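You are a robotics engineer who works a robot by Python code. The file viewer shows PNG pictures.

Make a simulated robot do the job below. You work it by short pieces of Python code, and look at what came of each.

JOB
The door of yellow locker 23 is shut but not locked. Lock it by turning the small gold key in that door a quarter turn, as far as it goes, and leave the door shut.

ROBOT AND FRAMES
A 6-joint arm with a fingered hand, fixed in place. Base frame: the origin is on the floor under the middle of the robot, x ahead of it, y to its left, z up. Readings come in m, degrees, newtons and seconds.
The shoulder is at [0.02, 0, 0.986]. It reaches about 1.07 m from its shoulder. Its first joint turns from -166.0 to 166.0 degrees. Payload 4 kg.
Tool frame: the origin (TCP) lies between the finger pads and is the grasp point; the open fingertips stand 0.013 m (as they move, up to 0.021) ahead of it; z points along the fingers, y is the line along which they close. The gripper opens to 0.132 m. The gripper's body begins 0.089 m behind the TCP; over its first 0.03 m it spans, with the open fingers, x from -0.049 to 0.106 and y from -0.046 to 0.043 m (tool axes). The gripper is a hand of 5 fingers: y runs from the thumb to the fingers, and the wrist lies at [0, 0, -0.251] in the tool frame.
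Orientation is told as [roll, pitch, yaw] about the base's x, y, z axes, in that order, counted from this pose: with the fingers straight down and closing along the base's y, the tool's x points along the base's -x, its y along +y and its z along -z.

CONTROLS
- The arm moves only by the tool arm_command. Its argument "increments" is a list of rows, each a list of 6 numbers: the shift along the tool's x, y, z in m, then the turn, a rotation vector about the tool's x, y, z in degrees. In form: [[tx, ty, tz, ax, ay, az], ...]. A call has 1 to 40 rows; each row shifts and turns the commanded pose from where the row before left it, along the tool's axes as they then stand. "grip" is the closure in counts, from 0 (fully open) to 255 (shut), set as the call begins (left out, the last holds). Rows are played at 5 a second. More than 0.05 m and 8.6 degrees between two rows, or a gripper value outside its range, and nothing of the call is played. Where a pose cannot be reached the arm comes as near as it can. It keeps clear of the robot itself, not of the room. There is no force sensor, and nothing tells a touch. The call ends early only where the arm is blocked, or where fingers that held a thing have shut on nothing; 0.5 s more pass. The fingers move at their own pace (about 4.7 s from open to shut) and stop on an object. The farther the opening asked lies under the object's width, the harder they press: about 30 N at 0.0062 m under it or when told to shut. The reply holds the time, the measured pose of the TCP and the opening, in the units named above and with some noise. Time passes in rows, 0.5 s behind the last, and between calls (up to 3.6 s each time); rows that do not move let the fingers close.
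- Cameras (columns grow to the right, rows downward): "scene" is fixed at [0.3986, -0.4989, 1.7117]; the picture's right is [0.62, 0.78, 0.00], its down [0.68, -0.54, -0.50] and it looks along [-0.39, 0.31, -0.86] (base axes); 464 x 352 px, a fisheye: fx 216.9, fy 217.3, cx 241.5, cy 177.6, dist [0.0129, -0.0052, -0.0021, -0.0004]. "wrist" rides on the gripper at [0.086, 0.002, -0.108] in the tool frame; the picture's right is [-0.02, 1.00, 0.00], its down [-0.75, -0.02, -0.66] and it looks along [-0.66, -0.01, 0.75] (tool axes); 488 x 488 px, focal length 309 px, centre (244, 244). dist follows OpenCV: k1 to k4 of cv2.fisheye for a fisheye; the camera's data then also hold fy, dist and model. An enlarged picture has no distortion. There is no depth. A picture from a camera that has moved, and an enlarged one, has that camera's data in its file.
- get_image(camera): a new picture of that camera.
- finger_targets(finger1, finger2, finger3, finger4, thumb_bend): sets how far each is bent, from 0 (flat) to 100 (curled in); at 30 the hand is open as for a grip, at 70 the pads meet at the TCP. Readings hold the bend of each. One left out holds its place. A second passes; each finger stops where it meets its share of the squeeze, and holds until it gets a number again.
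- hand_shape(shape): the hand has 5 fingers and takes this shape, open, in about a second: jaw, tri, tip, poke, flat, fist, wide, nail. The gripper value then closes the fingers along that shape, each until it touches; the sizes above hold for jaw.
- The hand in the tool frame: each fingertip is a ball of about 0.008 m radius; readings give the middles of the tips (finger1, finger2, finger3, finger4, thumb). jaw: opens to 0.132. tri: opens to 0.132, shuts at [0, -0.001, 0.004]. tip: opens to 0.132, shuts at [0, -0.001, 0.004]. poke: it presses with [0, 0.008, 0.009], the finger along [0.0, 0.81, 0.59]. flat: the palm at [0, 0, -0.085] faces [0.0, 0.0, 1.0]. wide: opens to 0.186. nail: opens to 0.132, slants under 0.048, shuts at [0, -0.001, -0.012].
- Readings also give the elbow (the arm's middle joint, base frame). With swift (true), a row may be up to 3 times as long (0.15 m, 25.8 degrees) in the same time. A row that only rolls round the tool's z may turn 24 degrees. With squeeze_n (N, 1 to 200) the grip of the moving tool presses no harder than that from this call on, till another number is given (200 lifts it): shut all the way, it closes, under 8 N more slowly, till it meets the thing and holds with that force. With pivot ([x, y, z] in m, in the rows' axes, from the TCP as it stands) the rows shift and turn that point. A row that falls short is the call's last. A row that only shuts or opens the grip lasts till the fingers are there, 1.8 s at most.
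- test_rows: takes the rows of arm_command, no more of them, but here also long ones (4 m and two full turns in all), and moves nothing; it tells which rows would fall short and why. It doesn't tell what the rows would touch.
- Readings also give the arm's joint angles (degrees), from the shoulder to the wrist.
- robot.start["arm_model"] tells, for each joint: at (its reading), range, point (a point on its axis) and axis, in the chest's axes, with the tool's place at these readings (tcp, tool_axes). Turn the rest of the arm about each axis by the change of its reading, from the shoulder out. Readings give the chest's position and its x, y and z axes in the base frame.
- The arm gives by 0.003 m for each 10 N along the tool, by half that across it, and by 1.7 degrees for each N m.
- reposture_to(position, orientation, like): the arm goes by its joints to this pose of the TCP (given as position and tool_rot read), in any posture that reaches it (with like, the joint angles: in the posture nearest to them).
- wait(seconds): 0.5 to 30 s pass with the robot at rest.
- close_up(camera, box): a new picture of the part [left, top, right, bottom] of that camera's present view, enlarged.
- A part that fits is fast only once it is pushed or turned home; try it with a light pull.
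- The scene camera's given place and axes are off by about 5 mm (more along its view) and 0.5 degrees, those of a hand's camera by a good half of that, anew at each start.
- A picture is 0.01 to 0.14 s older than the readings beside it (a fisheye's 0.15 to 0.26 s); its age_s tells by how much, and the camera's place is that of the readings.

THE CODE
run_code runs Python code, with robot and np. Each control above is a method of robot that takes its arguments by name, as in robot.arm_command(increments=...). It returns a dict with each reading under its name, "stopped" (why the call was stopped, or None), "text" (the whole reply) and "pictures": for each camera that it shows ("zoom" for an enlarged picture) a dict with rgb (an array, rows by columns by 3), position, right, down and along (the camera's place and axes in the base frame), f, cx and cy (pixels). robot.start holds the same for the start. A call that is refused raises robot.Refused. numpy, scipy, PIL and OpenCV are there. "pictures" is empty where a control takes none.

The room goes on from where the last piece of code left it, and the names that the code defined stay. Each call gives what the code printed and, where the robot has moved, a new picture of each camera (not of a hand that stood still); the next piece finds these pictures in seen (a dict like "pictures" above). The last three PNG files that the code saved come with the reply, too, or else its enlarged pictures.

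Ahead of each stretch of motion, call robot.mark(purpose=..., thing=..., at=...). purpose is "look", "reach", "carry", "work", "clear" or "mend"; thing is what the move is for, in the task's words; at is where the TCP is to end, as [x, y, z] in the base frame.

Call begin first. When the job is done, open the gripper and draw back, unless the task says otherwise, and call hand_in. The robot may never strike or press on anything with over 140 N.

Request:
begin()

```text
The code runs in /workdir/runs/start0.
t: 0.0
position: [0.1693, -0.3391, 1.3124]
tool_rot: [-0.1, 0.0, 0.0]
gripper_width: 0.132
shape: jaw
bend: [30.0, 30.0, 30.0, 30.0, 30.0]
fingertips: [[0.0355, 0.0741, 0.0056], [0.0119, 0.0743, 0.0052], [-0.0122, 0.0742, 0.0055], [-0.0345, 0.0737, 0.0049], [-0.0002, -0.0757, 0.003]]
joint angles: [66.3, -1.1, 0.0, 77.6, -0.1, 103.4, -156.3]
elbow: [0.0311, -0.031, 1.4405]
chest position: [-0.0005, 0.0002, 0.9863]
chest axes: [[1.0, 0.0002, 0.0], [-0.0002, 1.0, 0.0], [0.0, 0.0, 1.0]]
at 0 s; pictures: scene, wrist
```

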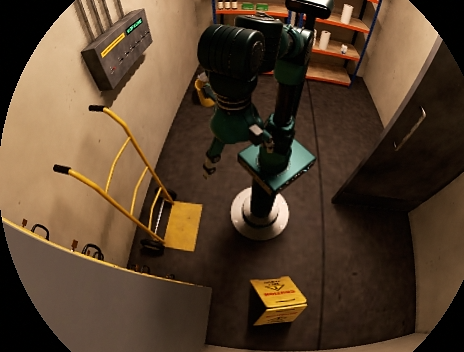

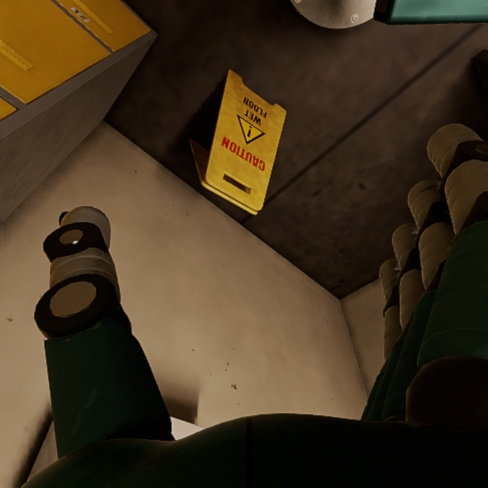

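```python
import pprint
s=robot.start
for k,v in s.items():
    if k not in('pictures',): print(k, ':', v)
for c,p in s['pictures'].items():
    print(c,{k:v for k,v in p.items() if k!='rgb'})
from PIL import Image
Image.fromarray(s['pictures']['scene']['rgb']).resize((1392,1056),Image.LANCZOS).save('s.png')
z=robot.close_up(camera='scene',box=[0,190,120,290])
Image.fromarray(z['pictures']['zoom']['rgb']).save('z1.png')
print({k:v for k,v in z['pictures']['zoom'].items() if k!='rgb'})
z2=robot.close_up(camera='scene',box=[100,220,220,320])
Image.fromarray(z2['pictures']['zoom']['rgb']).save('z2.png')
```

```text
stopped : None
text : t: 0.0
position: [0.1693, -0.3391, 1.3124]
tool_rot: [-0.1, 0.0, 0.0]
gripper_width: 0.132
shape: jaw
bend: [30.0, 30.0, 30.0, 30.0, 30.0]
fingertips: [[0.0355, 0.0741, 0.0056], [0.0119, 0.0743, 0.0052], [-0.0122, 0.0742, 0.0055], [-0.0345, 0.0737, 0.0049], [-0.0002, -0.0757, 0.003]]
joint angles: [66.3, -1.1, 0.0, 77.6, -0.1, 103.4, -156.3]
elbow: [0.0311, -0.031, 1.4405]
chest position: [-0.0005, 0.0002, 0.9863]
chest axes: [[1.0, 0.0002, 0.0], [-0.0002, 1.0, 0.0], [0.0, 0.0, 1.0]]
t : 0.0
position : [0.1693, -0.3391, 1.3124]
tool_rot : [-0.1, 0.0, 0.0]
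gripper_width : 0.132
shape : jaw
bend : [30.0, 30.0, 30.0, 30.0, 30.0]
fingertips : [[0.0355, 0.0741, 0.0056], [0.0119, 0.0743, 0.0052], [-0.0122, 0.0742, 0.0055], [-0.0345, 0.0737, 0.0049], [-0.0002, -0.0757, 0.003]]
joint angles : [66.3, -1.1, 0.0, 77.6, -0.1, 103.4, -156.3]
elbow : [0.0311, -0.031, 1.4405]
chest position : [-0.0005, 0.0002, 0.9863]
chest axes : [[1.0, 0.0002, 0.0], [-0.0002, 1.0, 0.0], [0.0, 0.0, 1.0]]
arm_model : {'at': [66.31, -1.1, 0.0, 77.63, -0.06, 103.38, -156.26], 'range': [[-164.0, 164.0], [-84.0, 118.0], [0.0, 0.0], [2.0, 147.0], [-84.0, 84.0], [-115.0, 115.0], [-172.0, 172.0]], 'point': [[0.02, 0.0, -0.1761], [0.02, 0.0, 0.0], [0.0189, 0.0024, 0.1364], [0.0327, -0.0289, 0.4554], [0.1357, -0.2636, 0.5583], [0.1686, -0.3385, 0.5779], [0.1687, -0.3386, 0.5079]], 'axis': [[0.0, 0.0, -1.0], [0.9157, 0.4019, 0.0], [0.0, 0.0, 0.0], [0.9157, 0.4019, 0.0], [0.0936, -0.2132, -0.9725], [0.9153, 0.4027, -0.0002], [0.0004, -0.0015, -1.0]], 'slides': [False, False, False, False, False, False, False], 'tcp': [0.1687, -0.3388, 0.3265], 'tool_axes': [[-1.0, -0.0002, -0.0004], [-0.0002, 1.0, -0.0015], [0.0004, -0.0015, -1.0]]}
scene {'position': array([ 0.3986, -0.4989,  1.7117]), 'right': array([0.6224, 0.7827, 0.    ]), 'down': array([ 0.6769, -0.5382, -0.5021]), 'along': array([-0.393 ,  0.3125, -0.8648]), 'f': 216.9, 'cx': 241.5, 'cy': 177.6, 'fy': 217.3, 'dist': array([ 0.0129, -0.0052, -0.0021, -0.0004]), 'model': 'fisheye', 'age_s': 0.209}
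wrist {'position': array([ 0.0856, -0.3373,  1.4213]), 'right': array([ 0.0213,  0.9998, -0.0025]), 'down': array([ 0.7522, -0.0144,  0.6589]), 'along': array([ 0.6586, -0.0159, -0.7523]), 'f': 308.7, 'cx': 244.0, 'cy': 244.0, 'age_s': 0.028}
{'position': array([ 0.3986, -0.4989,  1.7117]), 'right': array([0.6224, 0.7827, 0.    ]), 'down': array([ 0.6769, -0.5382, -0.5021]), 'along': array([-0.393 ,  0.3125, -0.8648]), 'f': 223.0, 'cx': 478.1, 'cy': -14.4, 'age_s': 0.209}
at 0 s; pictures: s.png, z1.png, z2.png
```

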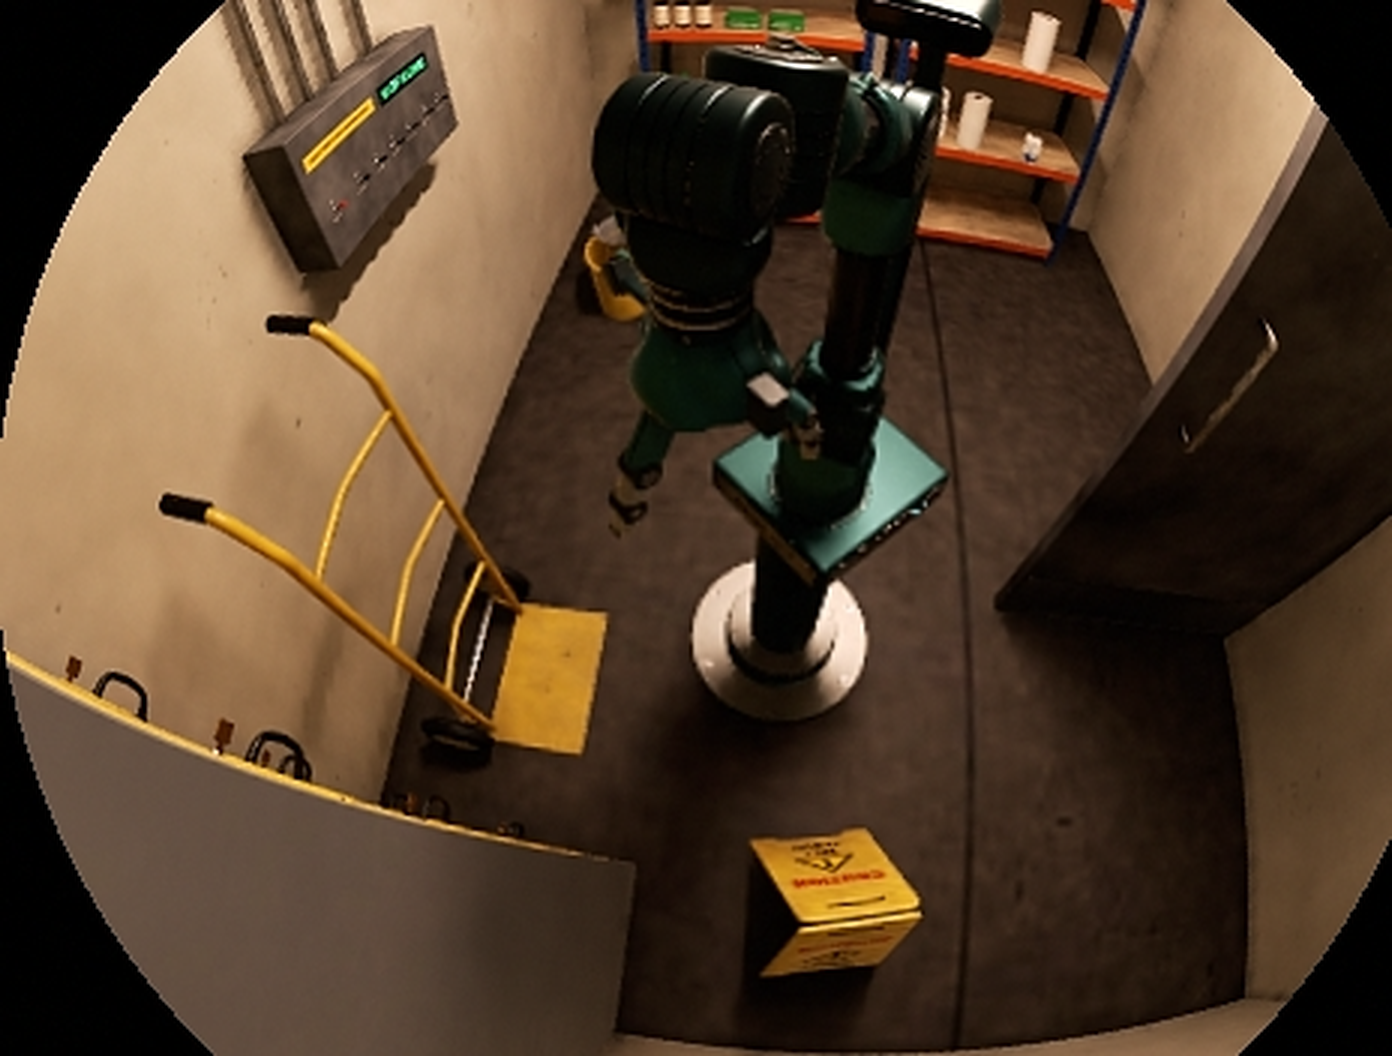

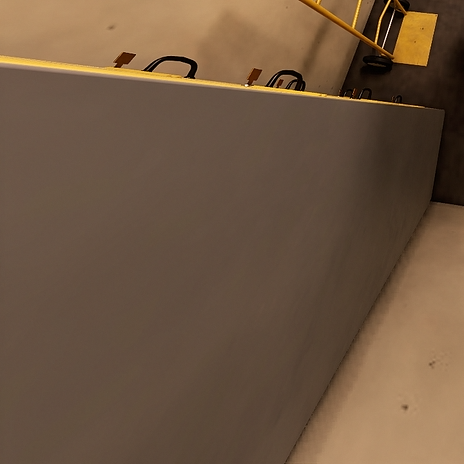

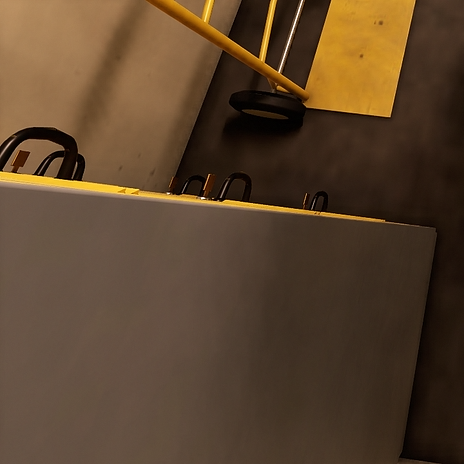

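```python
import cv2
from scipy.spatial.transform import Rotation as Rot
def ray(p,u,v):
    if p.get('model')=='fisheye':
        K=np.array([[p['f'],0,p['cx']],[0,p['fy'],p['cy']],[0,0,1]])
        x,y=cv2.fisheye.undistortPoints(np.array([[[u,v]]],float),K,np.array(p['dist']))[0,0]
    else:
        x=(u-p['cx'])/p['f'];y=(v-p['cy'])/p.get('fy',p['f'])
    d=x*np.array(p['right'])+y*np.array(p['down'])+np.array(p['along'])
    return np.array(p['position']),d/np.linalg.norm(d)
def onz(p,u,v,z=0):
    o,d=ray(p,u,v);return o+d*(z-o[2])/d[2]
sc=s['pictures']['scene'];w0=s['pictures']['wrist']
np.set_printoptions(precision=4,suppress=True)
for n,(u,v) in dict(front=(635/3,865/3),back=(615/3,1033/3),wall=(385/3,790/3),wall2=(590/3,210/3),corner=(1245/3,1000/3),cart=(605/3,613/3),cart2=(583/3,752/3),door=(997/3,605/3),sign=(752/3,840/3)).items(): print(n,onz(sc,u,v))
for n,(u,v) in dict(front=(157,35),back=(104,122),corner=(341,298)).items(): print(n,onz(w0,u,v))
for (u,v) in [(75/3,668/3),(225/3,733/3),(120/3,675/3),(10/3,660/3),(412/3,803/3)]: print(ray(sc,u,v))
z=robot.close_up(camera='wrist',box=[0,0,170,170])
Image.fromarray(z['pictures']['zoom']['rgb']).save('z1.png')
z=robot.close_up(camera='scene',box=[10,205,70,255])
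Image.fromarray(z['pictures']['zoom']['rgb']).save('z2.png')
z=robot.close_up(camera='scene',box=[60,225,120,275])
Image.fromarray(z['pictures']['zoom']['rgb']).save('z3.png')
```

```text
front [ 0.2379 -0.6598  0.    ]
back [ 0.564  -0.9742  0.    ]
wall [-0.3204 -1.1407  0.    ]
wall2 [-2.2261  0.7426  0.    ]
corner [1.8798 0.3371 0.    ]
cart [-0.3848 -0.3158  0.    ]
cart2 [-0.0867 -0.594   0.    ]
door [0.3327 0.609  0.    ]
sign [ 0.3672 -0.3849  0.    ]
front [ 0.2557 -0.679   0.    ]
back [ 0.5797 -0.9887  0.    ]
corner [1.8613 0.3217 0.    ]
(array([ 0.3986, -0.4989,  1.7117]), array([-0.6081, -0.5787, -0.5435]))
(array([ 0.3986, -0.4989,  1.7117]), array([-0.5067, -0.4662, -0.7253]))
(array([ 0.3986, -0.4989,  1.7117]), array([-0.5957, -0.5373, -0.5971]))
(array([ 0.3986, -0.4989,  1.7117]), array([-0.6173, -0.6368, -0.4619]))
(array([ 0.3986, -0.4989,  1.7117]), array([-0.3342, -0.3054, -0.8916]))
at 0 s; pictures: z1.png, z2.png, z3.png
```

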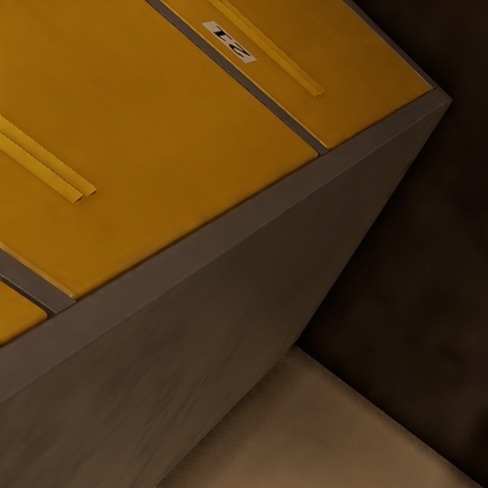

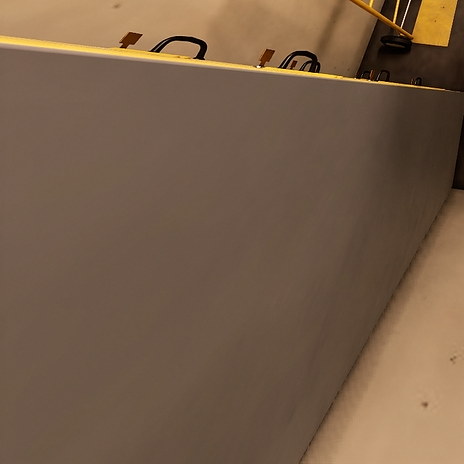

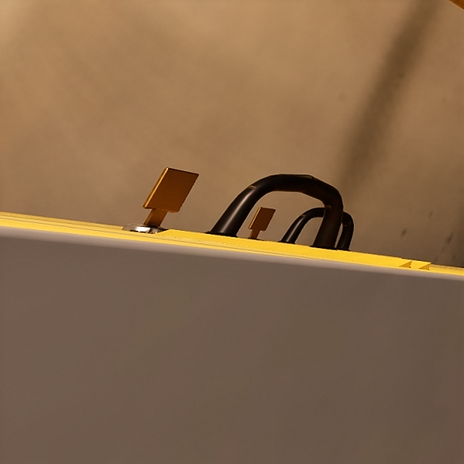

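```python
def save(p,name,scale=2):
    im=Image.fromarray(p['rgb']); im.resize((int(im.width*scale),int(im.height*scale)),Image.LANCZOS).save(name)
def zoom(cam,box,name=None,scale=2):
    p=robot.close_up(camera=cam,box=box)['pictures']['zoom']
    if name: save(p,name,scale)
    return p
zs1=zoom('scene',[66,232,106,266],'z1.png'); print({k:v for k,v in zs1.items() if k!='rgb'})
zs2=zoom('scene',[122,255,156,281],'z2.png')
zs3=zoom('scene',[66,236,84,254],'z3.png')
A=np.array([0.722,-0.692,0]);A/=np.linalg.norm(A);Rr=np.array([A[1],-A[0],0]);U=np.array([0,0,1.])
L=np.array([A,Rr,U])
def onface(p,u,v,a=0.645):
    o,d=ray(p,u,v);q=o+d*(a-o@A)/(d@A);return L@q
k=170/488
for n,(u,v) in dict(label21=(230,42),d1bot=(433,88),d1top=(328,149),d2bot=(318,155),d2top=(76,298),d3bot=(48,316),corner=(452,100)).items(): print(n,onface(w0,u*k,v*k))
am=s['arm_model'];CH=np.array(s['chest position'])
def fk(q,pts=False):
    T=np.eye(4);P=[]
    for i in range(7):
        ax=np.array(am['axis'][i]);pt=np.array(am['point'][i])
        P.append(T[:3,:3]@pt+T[:3,3]+CH)
        if np.linalg.norm(ax)<.5: continue
        R=Rot.from_rotvec(ax/np.linalg.norm(ax)*np.radians(q[i]-am['at'][i])).as_matrix()
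        M=np.eye(4);M[:3,:3]=R;M[:3,3]=pt-R@pt
        T=T@M
    p=T[:3,:3]@np.array(am['tcp'])+T[:3,3]+CH
    R=T[:3,:3]@np.array(am['tool_axes']).T
    return (p,R,np.array(P)) if pts else (p,R)
from scipy.optimize import least_squares
idx=[0,1,3,4,5,6];rg=np.array(am['range'])[idx]
def ik(p,R,q0):
    def f(x):
        q=np.zeros(7);q[idx]=x;pp,RR=fk(q)
        return np.r_[pp-p,0.3*Rot.from_matrix(RR.T@R).as_rotvec()]
    r=least_squares(f,np.clip(np.array(q0,float)[idx],rg[:,0]+.01,rg[:,1]-.01),bounds=(rg[:,0],rg[:,1]))
    q=np.zeros(7);q[idx]=r.x;return q,np.linalg.norm(r.fun)
R0=np.diag([-1.,1,-1])
def Rtool(rpy): return Rot.from_euler('xyz',rpy,degrees=True).as_matrix()@R0
def rpy(R): return Rot.from_matrix(R@R0.T).as_euler('xyz',degrees=True)
def Rface(roll):  # roll 0: tool x up; positive clockwise seen from the robot
    B=np.array([U,np.cross(A,U),A]).T
    return B@Rot.from_euler('z',roll,degrees=True).as_matrix()
for zz in (1.2,0.77):
  for a in (0.45,0.61):
    for roll in (90,0,-90,-180,-270):
        q,e=ik(L.T@np.array([a,0.56,zz]),Rface(roll),[100,30,0,70,-60,0,90+roll]);print(zz,a,roll,q.round(0),round(e,4))
```

```text
{'position': array([ 0.3986, -0.4989,  1.7117]), 'right': array([0.6224, 0.7827, 0.    ]), 'down': array([ 0.6769, -0.5382, -0.5021]), 'along': array([-0.393 ,  0.3125, -0.8648]), 'f': 1185.6, 'cx': 1336.0, 'cy': -278.8, 'age_s': 0.209}
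label21 [0.645  0.4464 0.423 ]
d1bot [0.645  0.3324 0.0524]
d1top [0.645  0.3341 0.4692]
d2bot [0.645  0.3341 0.4975]
d2top [0.645  0.3348 0.9055]
d3bot [0.645  0.3343 0.9345]
corner [0.645  0.3095 0.0309]
1.2 0.45 90 [124.  41.   0.  78. -81.  -5. 151.] 0.0
1.2 0.45 0 [124.  41.   0.  78. -81.  -5.  61.] 0.0
1.2 0.45 -90 [124.  41.   0.  78. -81.  -5. -29.] 0.0
1.2 0.45 -180 [ 124.   41.    0.   78.  -81.   -5. -119.] 0.0
1.2 0.45 -270 [ 122.   57.    0.   29.  -84.    6. -172.] 0.0853
1.2 0.61 90 [109.  47.   0.  62. -67.  -8. 162.] 0.0
1.2 0.61 0 [109.  47.   0.  62. -67.  -8.  72.] 0.0
1.2 0.61 -90 [109.  48.   0.  62. -67.  -8. -18.] 0.0
1.2 0.61 -180 [ 109.   48.    0.   62.  -67.   -8. -108.] 0.0
1.2 0.61 -270 [ 111.   65.    0.   17.  -73.    4. -172.] 0.0471
0.77 0.45 90 [124.  80.   0.  78. -84.  -9. 112.] 0.0119
0.77 0.45 0 [124.  80.   0.  78. -84.  -9.  22.] 0.012
0.77 0.45 -90 [124.  80.   0.  78. -84.  -9. -68.] 0.0119
0.77 0.45 -180 [ 124.   80.    0.   78.  -84.   -9. -158.] 0.0119
0.77 0.45 -270 [ 122.  102.    0.    2.  -84.    6. -172.] 0.1562
0.77 0.61 90 [110.  85.   0.  58. -75. -19. 129.] 0.0
0.77 0.61 0 [110.  85.   0.  58. -75. -19.  39.] 0.0
0.77 0.61 -90 [110.  85.   0.  58. -75. -19. -51.] 0.0
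0.77 0.61 -180 [ 110.   85.    0.   58.  -75.  -19. -141.] 0.0
0.77 0.61 -270 [ 110.  101.    0.    2.  -73.    3. -172.] 0.1293
at 0 s; pictures: z1.png, z2.png, z3.png
```

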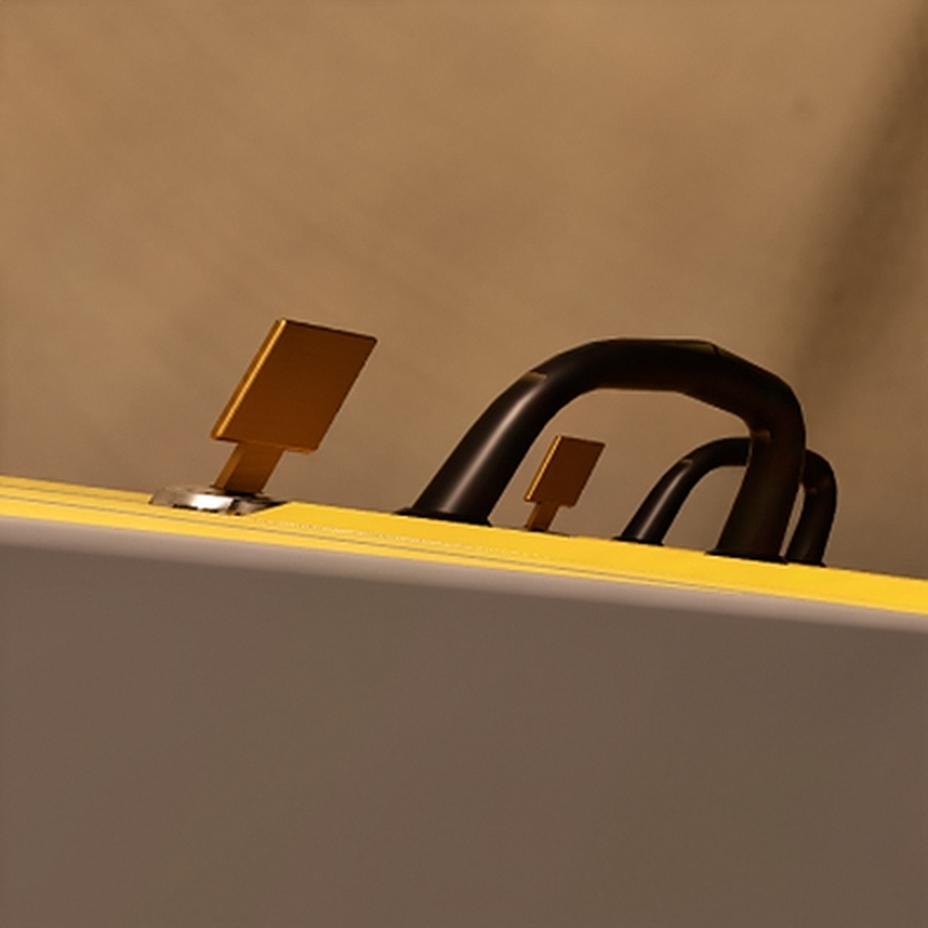

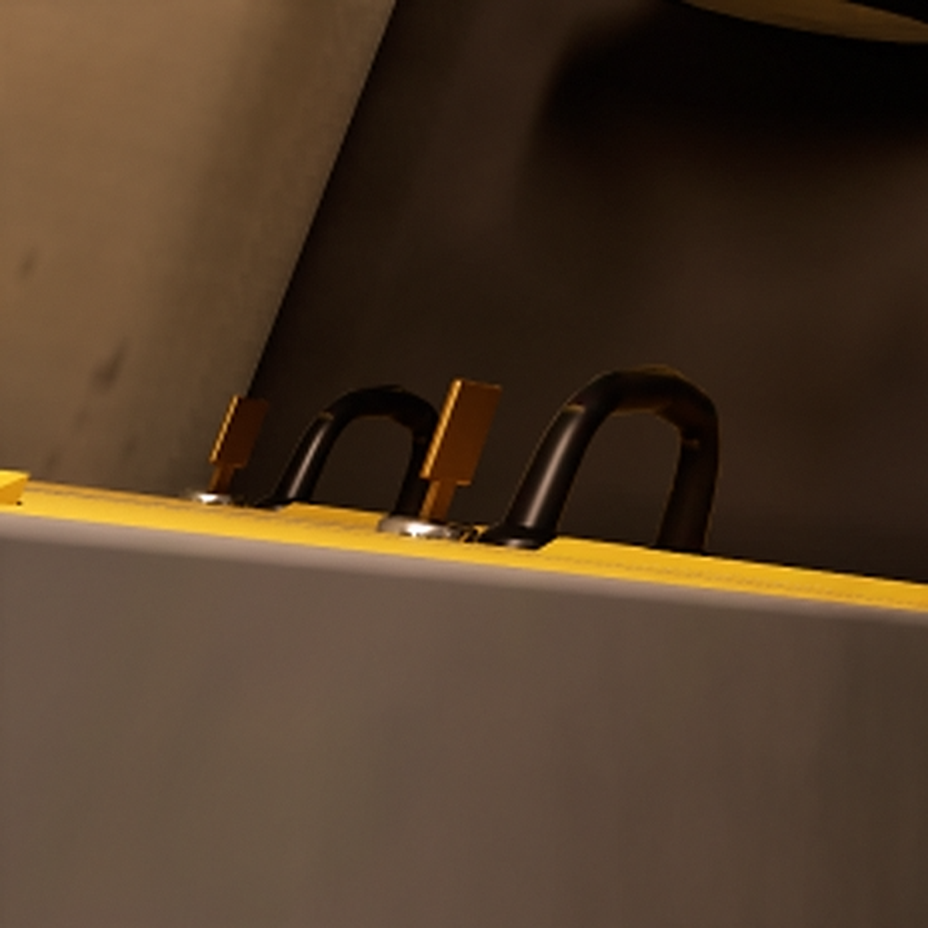

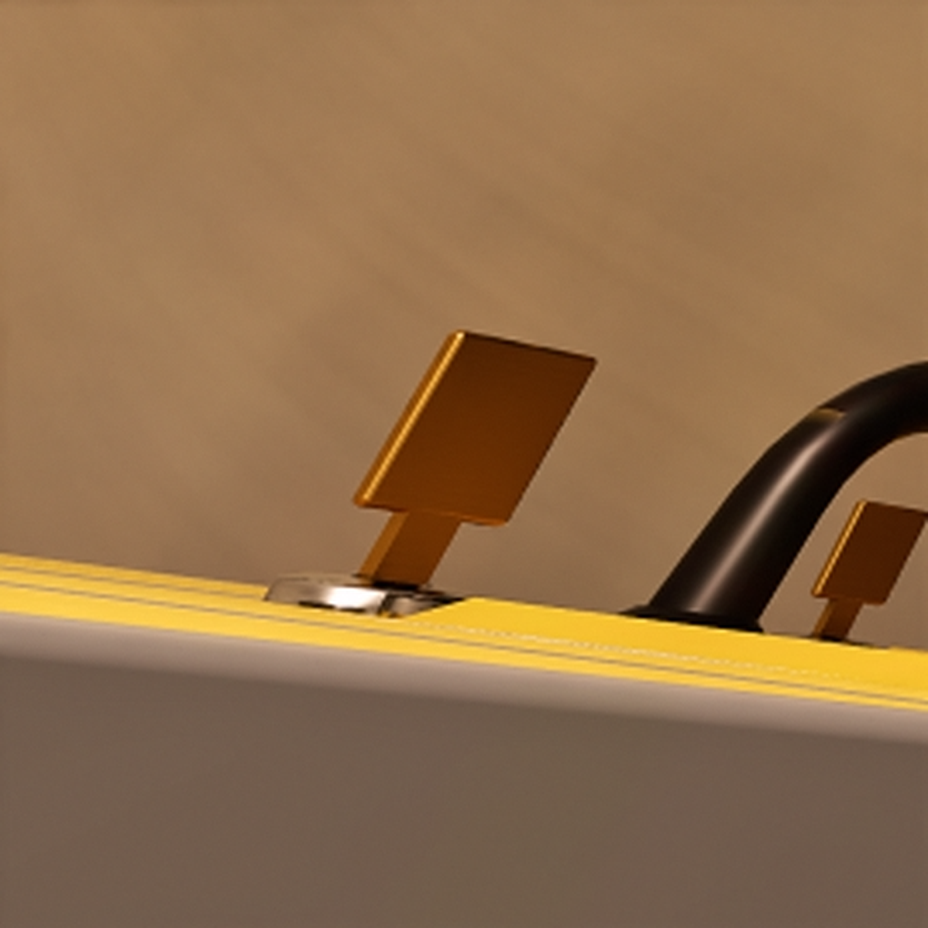

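```python
def onr(p,u,v,r):
    o,d=ray(p,u,v);q=o+d*(r-o@Rr)/(d@Rr);return L@q
for r in (0.5,0.53,0.56):
    print(r,'top',onr(zs1,238/2,490/2,r),'mid',onr(zs2,432/2,518/2,r))
r=0.53
for uv in [(280,320),(378,338),(315,452),(212,438),(238,490),(232,505),(412,512),(490,520),(620,338),(745,555)]: print(uv,onr(zs1,uv[0]/2,uv[1]/2,r))
def rows_from(poses,p0,Rc):
    rows=[]
    for p,R in poses:
        rows.append([float(x) for x in np.r_[Rc.T@(p-p0),Rot.from_matrix(Rc.T@R).as_rotvec(degrees=True)]]);p0,Rc=p,R
    return rows
q0=np.array(am['at'])
P1=L.T@np.array([0.47,0.53,1.28])
q1,e=ik(P1,Rface(0),[120,40,0,70,-70,0,60]);print(q1,e)
N=34
ss=np.linspace(0,1,N+1)[1:]
vel=np.minimum(1,np.minimum(np.arange(1,N+1),np.arange(N,0,-1))/3.);ss=np.cumsum(vel)/vel.sum()
poses=[fk(q0+(q1-q0)*t) for t in ss]
for t,(p,R) in zip(ss,poses): print(round(t,2),L@p,L@R[:,2],L@(p+R@[0.106,0,-0.1]))
rows=rows_from(poses,*fk(q0))
print(max(np.linalg.norm(x[:3]) for x in rows),max(np.linalg.norm(x[3:]) for x in rows))
print(robot.test_rows(increments=rows)['text'])
```

```text
0.5 top [0.623  0.5    1.2746] mid [0.6207 0.5    0.8904]
0.53 top [0.6223 0.53   1.243 ] mid [0.6199 0.53   0.8311]
0.56 top [0.6215 0.56   1.2115] mid [0.619  0.56   0.7718]
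(280, 320) [0.5945 0.53   1.2532]
(378, 338) [0.5941 0.53   1.232 ]
(315, 452) [0.6145 0.53   1.2321]
(212, 438) [0.6148 0.53   1.2534]
(238, 490) [0.6223 0.53   1.243 ]
(232, 505) [0.6247 0.53   1.2426]
(412, 512) [0.622  0.53   1.2048]
(490, 520) [0.6216 0.53   1.1859]
(620, 338) [0.5848 0.53   1.1764]
(745, 555) [0.6216 0.53   1.1123]
[121.3115  34.0674   0.      75.7585 -78.2489  -4.1995  70.6058] 9.219945393630912e-12
0.01 [0.3609 0.1338 1.3106] [ 0.0126  0.0089 -0.9999] [0.2805 0.2034 1.4102]
0.03 [0.3712 0.1453 1.3062] [ 0.0354  0.0243 -0.9991] [0.2835 0.2073 1.4047]
0.06 [0.3863 0.1624 1.2997] [ 0.0702  0.0453 -0.9965] [0.2885 0.2125 1.3955]
0.09 [0.4009 0.1792 1.2934] [ 0.1057  0.0638 -0.9923] [0.2944 0.2173 1.3853]
0.12 [0.415  0.1957 1.2873] [ 0.142   0.0798 -0.9867] [0.301  0.2216 1.3744]
0.16 [0.4285 0.2119 1.2814] [ 0.179   0.0932 -0.9794] [0.3084 0.2255 1.3628]
0.19 [0.4415 0.2278 1.2757] [ 0.2166  0.104  -0.9707] [0.3168 0.2291 1.351 ]
0.22 [0.454  0.2433 1.2701] [ 0.2548  0.1123 -0.9605] [0.326  0.2325 1.3391]
0.25 [0.4658 0.2584 1.2648] [ 0.2935  0.1181 -0.9487] [0.3361 0.2358 1.3273]
0.28 [0.4769 0.273  1.2598] [ 0.3326  0.1215 -0.9352] [0.3469 0.2389 1.316 ]
0.31 [0.4874 0.2873 1.255 ] [ 0.372   0.1226 -0.9201] [0.3584 0.2421 1.3055]
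0.34 [0.4972 0.3011 1.2506] [ 0.4117  0.1215 -0.9032] [0.3705 0.2453 1.296 ]
0.38 [0.5062 0.3144 1.2465] [ 0.4515  0.1183 -0.8844] [0.3829 0.2486 1.2878]
0.41 [0.5144 0.3274 1.2427] [ 0.4913  0.1134 -0.8636] [0.3956 0.2523 1.2811]
0.44 [0.5219 0.3399 1.2395] [ 0.5309  0.1067 -0.8407] [0.4082 0.2564 1.276 ]
0.47 [0.5284 0.352  1.2366] [ 0.5702  0.0986 -0.8156] [0.4205 0.2609 1.2728]
0.5 [0.5341 0.3637 1.2343] [ 0.609   0.0893 -0.7881] [0.4324 0.2662 1.2716]
0.53 [0.5388 0.3751 1.2326] [ 0.6472  0.0791 -0.7582] [0.4435 0.2724 1.2723]
0.56 [0.5426 0.3862 1.2314] [ 0.6846  0.0681 -0.7257] [0.4535 0.2795 1.275 ]
0.59 [0.5454 0.397  1.2308] [ 0.721   0.0568 -0.6906] [0.4621 0.2879 1.2797]
0.62 [0.5471 0.4076 1.2308] [ 0.7562  0.0453 -0.6527] [0.4691 0.2975 1.2861]
0.66 [0.5477 0.4179 1.2315] [ 0.79    0.0339 -0.6121] [0.4743 0.3087 1.2941]
0.69 [0.5472 0.4281 1.2329] [ 0.8222  0.0231 -0.5687] [0.4773 0.3214 1.3034]
0.72 [0.5455 0.4382 1.235 ] [ 0.8525  0.013  -0.5226] [0.478  0.3358 1.3136]
0.75 [0.5426 0.4482 1.2377] [ 0.8807  0.004  -0.4736] [0.4762 0.3519 1.3246]
0.78 [0.5385 0.4582 1.241 ] [ 0.9066 -0.0037 -0.4221] [0.4719 0.3697 1.3357]
0.81 [0.533  0.4682 1.2451] [ 0.9298 -0.0098 -0.3679] [0.4648 0.3891 1.3467]
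0.84 [0.5261 0.4782 1.2497] [ 0.9502 -0.014  -0.3113] [0.4551 0.41   1.3571]
0.88 [0.5179 0.4883 1.2549] [ 0.9675 -0.0161 -0.2525] [0.4427 0.4323 1.3664]
0.91 [0.5082 0.4986 1.2605] [ 0.9813 -0.0159 -0.1917] [0.4278 0.4557 1.3743]
0.94 [0.497  0.5089 1.2667] [ 0.9915 -0.0133 -0.1291] [0.4106 0.4801 1.3804]
0.97 [0.4843 0.5194 1.2732] [ 0.9978 -0.008  -0.0651] [0.3912 0.5049 1.3844]
0.99 [0.4749 0.5264 1.2777] [ 0.9998 -0.003  -0.0218] [0.3773 0.5216 1.3857]
1.0 [0.47 0.53 1.28] [ 1. -0.  0.] [0.37  0.53  1.386]
0.023644797689946068 9.016368223386664
every row is in reach
fingertips at the last pose, as now bent (base frame): [[-0.075, -0.765, 1.314], [-0.075, -0.765, 1.291], [-0.075, -0.765, 1.267], [-0.075, -0.765, 1.244], [0.028, -0.655, 1.279]]
at 0 s; pictures: scene, wrist
```

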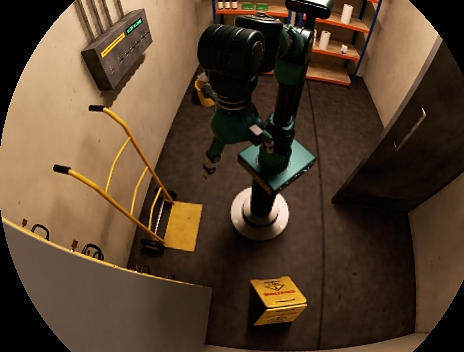

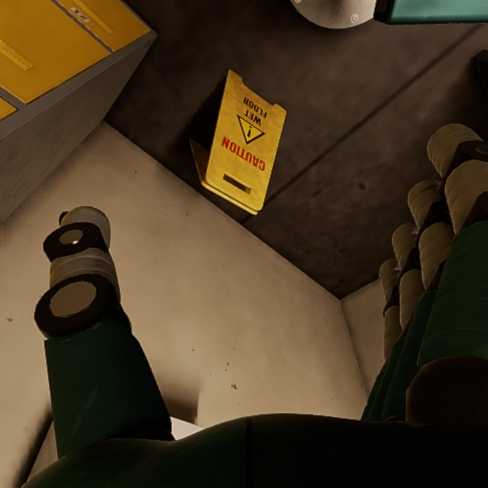

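```python
N=37
vel=np.minimum(1,np.minimum(np.arange(1,N+1),np.arange(N,0,-1))/3.);ss=np.cumsum(vel)/vel.sum()
Pc=np.array(s['position']);Rc=Rtool(s['tool_rot'])
poses=[(Pc+(P1-Pc)*t,fk(q0+(q1-q0)*t)[1]) for t in ss]
poses=[(p,Rot.from_matrix(R).as_matrix()) for p,R in poses]
q=q0;worst=0
for p,R in poses:
    q,e=ik(p,R,q);worst=max(worst,e)
print(q,worst)
rows=rows_from(poses,Pc,Rc)
mx=max(np.linalg.norm(x[3:]) for x in rows)
tr=robot.test_rows(increments=rows)['text'];print(mx,tr)
if worst<1e-4 and mx<8.6 and tr.startswith('every row'):
    robot.mark(purpose='reach',thing='small gold key in the door of yellow locker 23',at=[float(x) for x in P1])
    r1=robot.arm_command(increments=rows);print(r1['text'],r1['stopped'])
    Pc,Rc=poses[-1]
```

```text
[ 93.5402  44.8447   0.       2.      84.     115.     -25.4139] 0.24709081806062577
8.25158545441642 would fall short: row 9, 10, 11, 12, 13, 14, 15, 17, 20, 25, 26, 27, 28, 29, 30, 31, 32, 33, 34, 35, 36 (row 9: joint 6 at its end (1 is at the shoulder); short by 0.013 m and 6.0 degrees; another posture of the arm reaches the last pose)
fingertips at the last pose, as now bent (base frame): [[-0.075, -0.765, 1.314], [-0.075, -0.765, 1.291], [-0.075, -0.765, 1.267], [-0.075, -0.765, 1.244], [0.027, -0.655, 1.279]]
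at 0 s; pictures: scene, wrist
```

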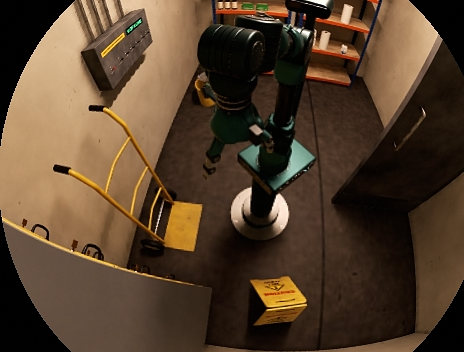

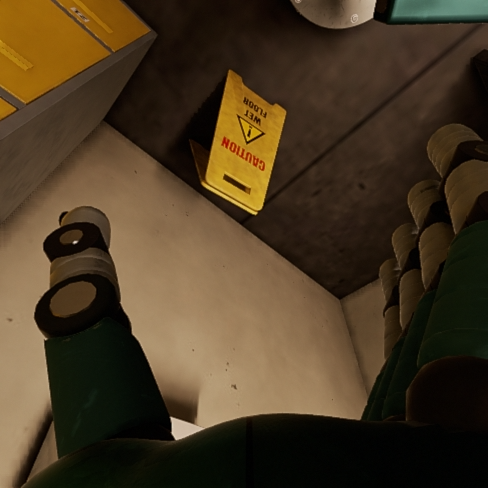

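```python
def ikpos(p,q):
    def f(x):
        qq=q.copy();qq[[0,1,3]]=x;return fk(qq)[0]-p
    r=least_squares(f,q[[0,1,3]]);qq=q.copy();qq[[0,1,3]]=r.x;return qq
qs=[ikpos(Pc+(P1-Pc)*t,q0+(q1-q0)*t) for t in ss]
for q in qs[::3]:
    p,R,P=fk(q,True);print(q.round(0),L@p,L@P[5],L@P[3])
poses=[(fk(q)[0],Rot.from_matrix(fk(q)[1]).as_matrix()) for q in qs]
rows=rows_from(poses,Pc,Rc)
mx=max(np.linalg.norm(x[3:]) for x in rows)
tr=robot.test_rows(increments=rows)['text'];print(mx,tr)
if mx<8.6 and tr.startswith('every row'):
    robot.mark(purpose='reach',thing='small gold key in the door of yellow locker 23',at=[float(x) for x in P1])
    r1=robot.arm_command(increments=rows);print(r1['text'],r1['stopped'])
    Pc,Rc=poses[-1]
```

```text
[  67.   -1.    0.   78.   -1.  102. -154.] [0.3579 0.1315 1.3121] [0.3543 0.1292 1.5635] [ 0.0423 -0.0017  1.4418]
[  71.   -3.    0.   80.   -7.   94. -137.] [0.3666 0.1622 1.3096] [0.3356 0.1436 1.5584] [ 0.03   -0.0053  1.4424]
[  77.   -4.    0.   83.  -13.   85. -117.] [0.3763 0.1966 1.3068] [0.3167 0.1635 1.5488] [ 0.0214 -0.0087  1.4427]
[ 84.  -4.   0.  86. -20.  76. -98.] [0.386  0.2311 1.3041] [0.2997 0.1871 1.5361] [ 0.0186 -0.0098  1.4428]
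[ 90.  -4.   0.  88. -27.  66. -78.] [0.3957 0.2656 1.3013] [0.2841 0.2145 1.5207] [ 0.0207 -0.0066  1.4427]
[ 97.  -2.   0.  89. -34.  57. -59.] [0.4054 0.3001 1.2985] [0.2695 0.2458 1.5029] [0.0265 0.0029 1.4423]
[103.  -0.   0.  90. -40.  48. -40.] [0.415  0.3346 1.2957] [0.2554 0.2808 1.4824] [0.0344 0.0202 1.4411]
[108.   3.   0.  90. -47.  39. -20.] [0.4247 0.3691 1.293 ] [0.242  0.3194 1.4583] [0.0427 0.0463 1.4379]
[113.   8.   0.  90. -54.  30.  -1.] [0.4344 0.4036 1.2902] [0.2297 0.3614 1.4299] [0.0503 0.0814 1.4313]
[117.  13.   0.  88. -60.  20.  19.] [0.4441 0.438  1.2874] [0.2198 0.406  1.3962] [0.0567 0.1249 1.4191]
[119.  20.   0.  85. -67.  11.  38.] [0.4538 0.4725 1.2846] [0.2139 0.452  1.3569] [0.0626 0.1752 1.399 ]
[121.  28.   0.  80. -74.   2.  58.] [0.4635 0.507  1.2819] [0.2141 0.4986 1.3122] [0.0697 0.2299 1.3684]
[121.  34.   0.  76. -78.  -4.  71.] [0.47 0.53 1.28] [0.2186 0.53   1.2799] [0.0762 0.2677 1.3404]
8.092653164153779 every row is in reach
fingertips at the last pose, as now bent (base frame): [[-0.075, -0.765, 1.314], [-0.075, -0.765, 1.291], [-0.075, -0.765, 1.267], [-0.075, -0.765, 1.244], [0.027, -0.655, 1.28]]
t: 8.0
position: [-0.0281, -0.7077, 1.2808]
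tool_rot: [-165.8, 89.9, -29.7]
gripper_width: 0.132
shape: jaw
bend: [30.0, 30.0, 30.0, 30.0, 30.0]
fingertips: [[0.0355, 0.0741, 0.0056], [0.0119, 0.0743, 0.0052], [-0.0122, 0.0742, 0.0055], [-0.0345, 0.0737, 0.0049], [-0.0002, -0.0757, 0.003]]
joint angles: [121.4, 34.1, 0.0, 75.6, -78.3, -4.2, 70.7]
elbow: [-0.1296, -0.2473, 1.3414]
joints allow a turn about the tool's z of: [100.0, -240.0]
chest position: [-0.0005, 0.0002, 0.9863]
chest axes: [[1.0, 0.0, 0.0], [0.0, 1.0, 0.0], [0.0, 0.0, 1.0]] None
at 8 s; pictures: scene, wrist
```

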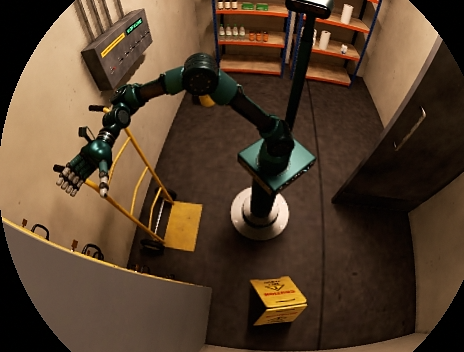

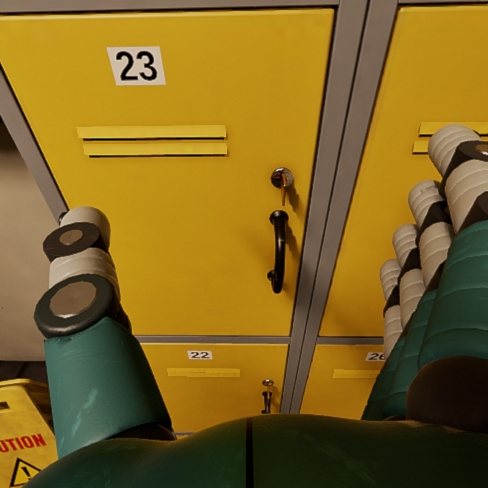

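```python
w1=seen['wrist'];print({k:v for k,v in w1.items() if k!='rgb'})
save(w1,'w.png',2)
zw1=zoom('wrist',[252,155,314,217],'z1.png');print({k:v for k,v in zw1.items() if k!='rgb'})
zw2=zoom('wrist',[220,150,370,300],'z2.png')
```

```text
{'position': array([-0.1064, -0.6339,  1.365 ]), 'right': array([-0.6926, -0.7211, -0.0203]), 'down': array([-0.4634,  0.4663, -0.7536]), 'along': array([ 0.5528, -0.5125, -0.6571]), 'f': 308.7, 'cx': 244.0, 'cy': 244.0, 'age_s': 0.039}
{'position': array([-0.1064, -0.6339,  1.365 ]), 'right': array([-0.6926, -0.7211, -0.0203]), 'down': array([-0.4634,  0.4663, -0.7536]), 'along': array([ 0.5528, -0.5125, -0.6571]), 'f': 2430.1, 'cx': -63.0, 'cy': 700.5, 'age_s': 0.039}
at 8 s; pictures: w.png, z1.png, z2.png
```

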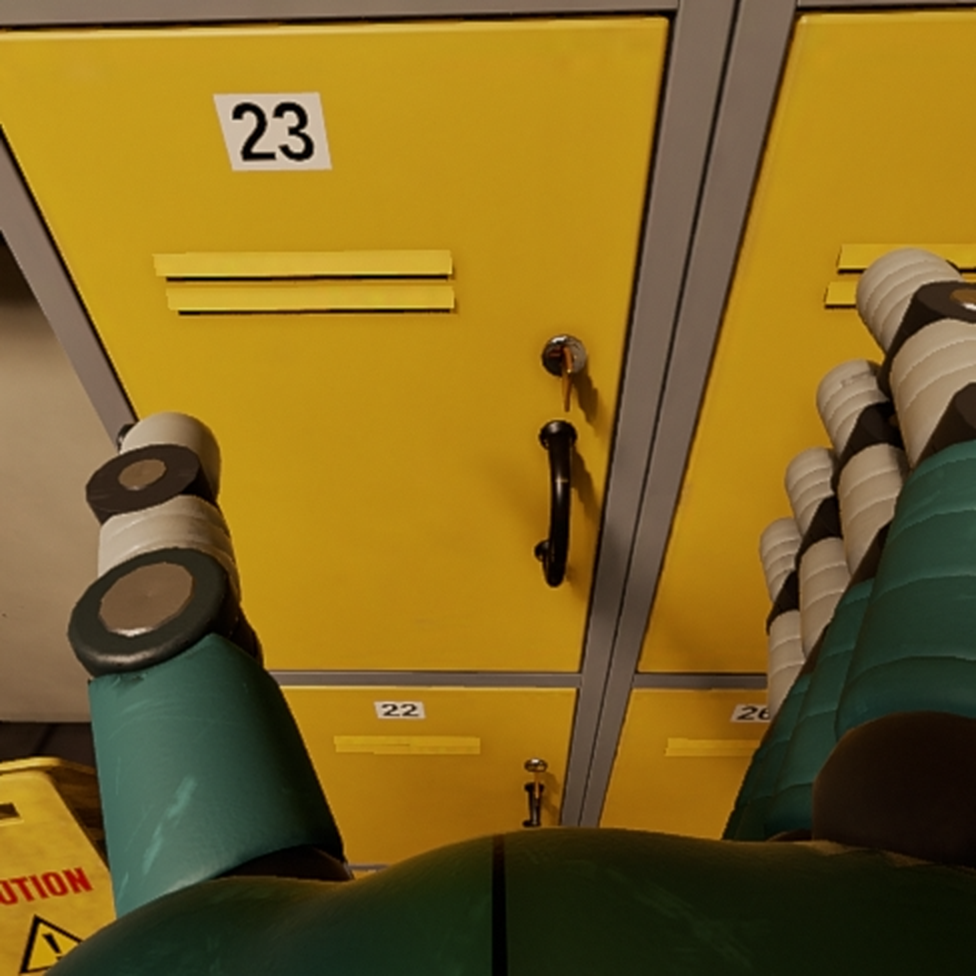

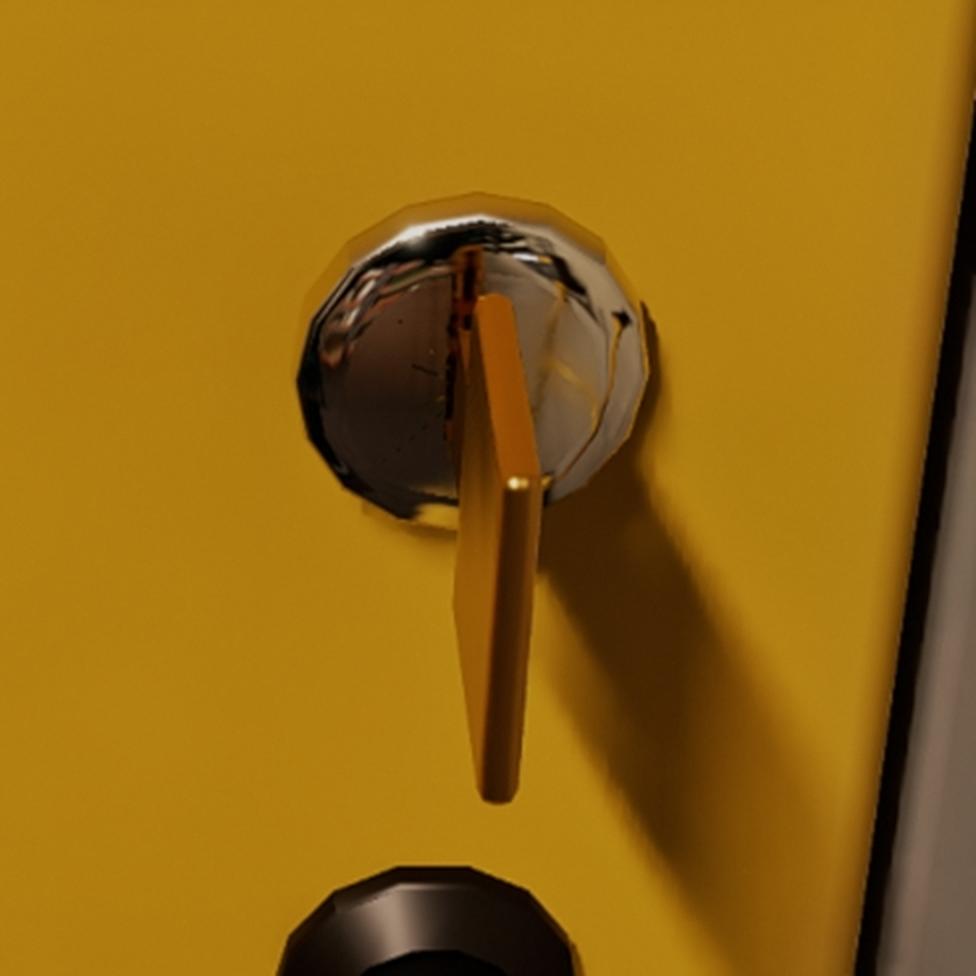

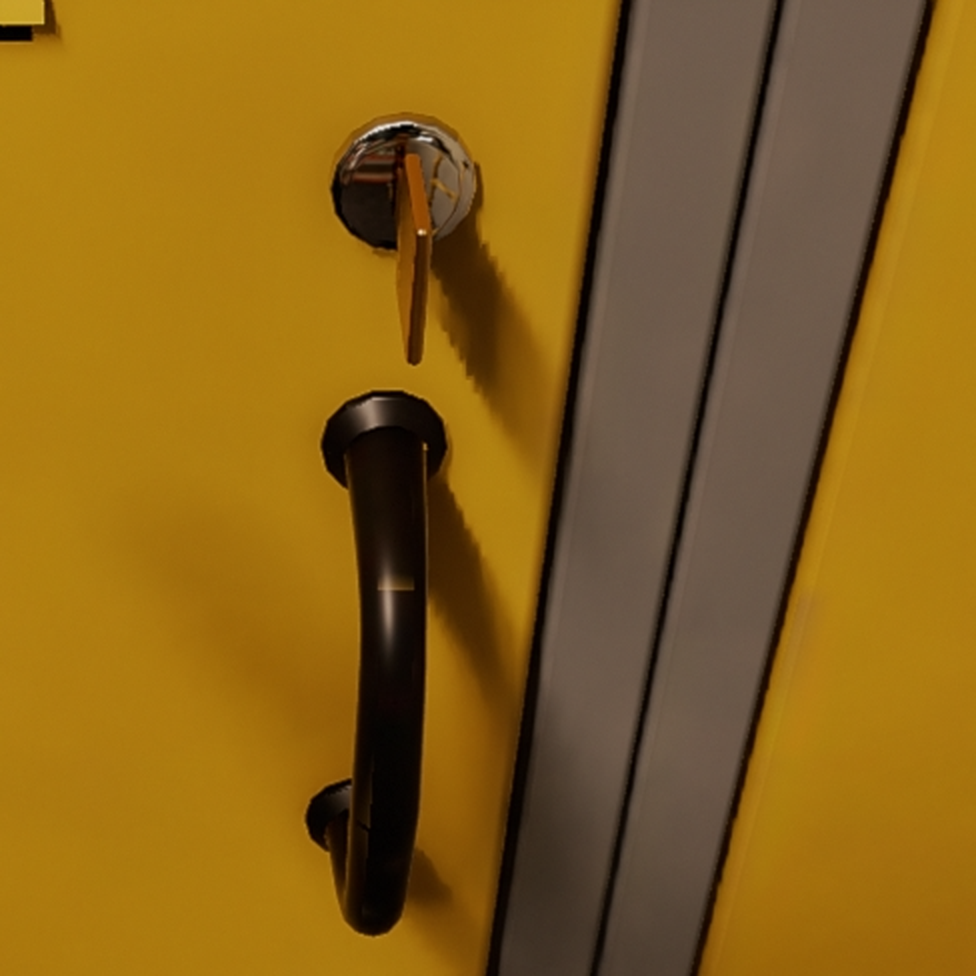

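```python
def tri(*rs):
    M=np.zeros((3,3));b=np.zeros(3)
    for o,d in rs:
        Q=np.eye(3)-np.outer(d,d);M+=Q;b+=Q@o
    x=np.linalg.solve(M,b)
    return x,[round(float(np.linalg.norm(np.cross(x-o,d))),4) for o,d in rs]
def r2(p,u,v): return ray(p,u/2,v/2)
for n,a,b in [('outer top',(280,320),(520,482)),('outer bot',(376,338),(498,798)),('inner top',(214,438),(494,297))]:
    x,e=tri(r2(zs1,*a),r2(zw1,*b));print(n,L@x,e)
x,e=tri(r2(zs1,450,515),r2(zw2,384,442));print('handle top foot',L@x,e)
x,e=tri(r2(zs1,748,556),r2(zw2,350,815));print('handle bottom foot',L@x,e)
x,e=tri(r2(zs2,432,522),r2(w1,536,766));print('lock22',L@x,e)
# horizontal edge directions
def edge(p,pts):
    ds=np.array([ray(p,*uv)[1] for uv in pts]);n=np.linalg.svd(ds)[2][-1];h=np.cross(n,U);h/=np.linalg.norm(h);return L@h,n
g=w1['rgb'].astype(float).mean(2)
pts=[]
for u in range(10,330,10):
    col=g[3:22,u];i=col.argmin();wv=np.maximum(0,60-col[i-2:i+3]);pts.append((u+.5,3+i+.5+(wv*np.arange(-2,3)).sum()/wv.sum()))
print(edge(w1,pts))
pts=[]
for u in range(140,288,4):
    col=g[331:340,u];i=col.argmin();a,b,c=col[i-1:i+2];pts.append((u+.5,331+i+.5+.5*(a-c)/(a-2*b+c)))
print(edge(w1,pts))
def proj(p,X):
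    d=np.array(X)-p['position'];c=np.array([d@p['right'],d@p['down'],d@p['along']])
    return np.array([p['cx']+p['f']*c[0]/c[2],p['cy']+p['f']*c[1]/c[2]])
zs4=zoom('scene',[48,150,118,205],None)
im=cv2.resize(zs4['rgb'],None,fx=2,fy=2,interpolation=cv2.INTER_CUBIC)
Rm=Rtool(r1['tool_rot'])
for t in r1['fingertips']:
    uv=proj(zs4,np.array(r1['position'])+Rm@t)*2;cv2.circle(im,(int(uv[0]),int(uv[1])),3,(255,0,0),-1)
Image.fromarray(im).save('z1.png')
im=cv2.resize(w1['rgb'],None,fx=2,fy=2,interpolation=cv2.INTER_CUBIC)
for t in r1['fingertips']:
    uv=proj(w1,np.array(r1['position'])+Rm@t)*2;cv2.circle(im,(int(uv[0]),int(uv[1])),3,(255,0,0),-1)
Image.fromarray(im).save('z2.png')
zs5=zoom('scene',[14,210,54,244],'z3.png')
```

```text
outer top [0.593  0.5614 1.2258] [0.0036, 0.0036]
outer bot [0.5931 0.5611 1.2047] [0.0042, 0.0042]
inner top [0.6145 0.562  1.2252] [0.0037, 0.0037]
handle top foot [0.6229 0.5607 1.1681] [0.0054, 0.0054]
handle bottom foot [0.6235 0.5592 1.0796] [0.0052, 0.0052]
lock22 [0.6242 0.5605 0.7813] [0.0066, 0.0066]
(array([ 0.0324, -0.9995,  0.    ]), array([-0.0456,  0.0466, -0.9979]))
(array([-0.0247,  0.9997,  0.    ]), array([ 0.5959, -0.6001,  0.5337]))
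at 8 s; pictures: z1.png, z2.png, z3.png
```

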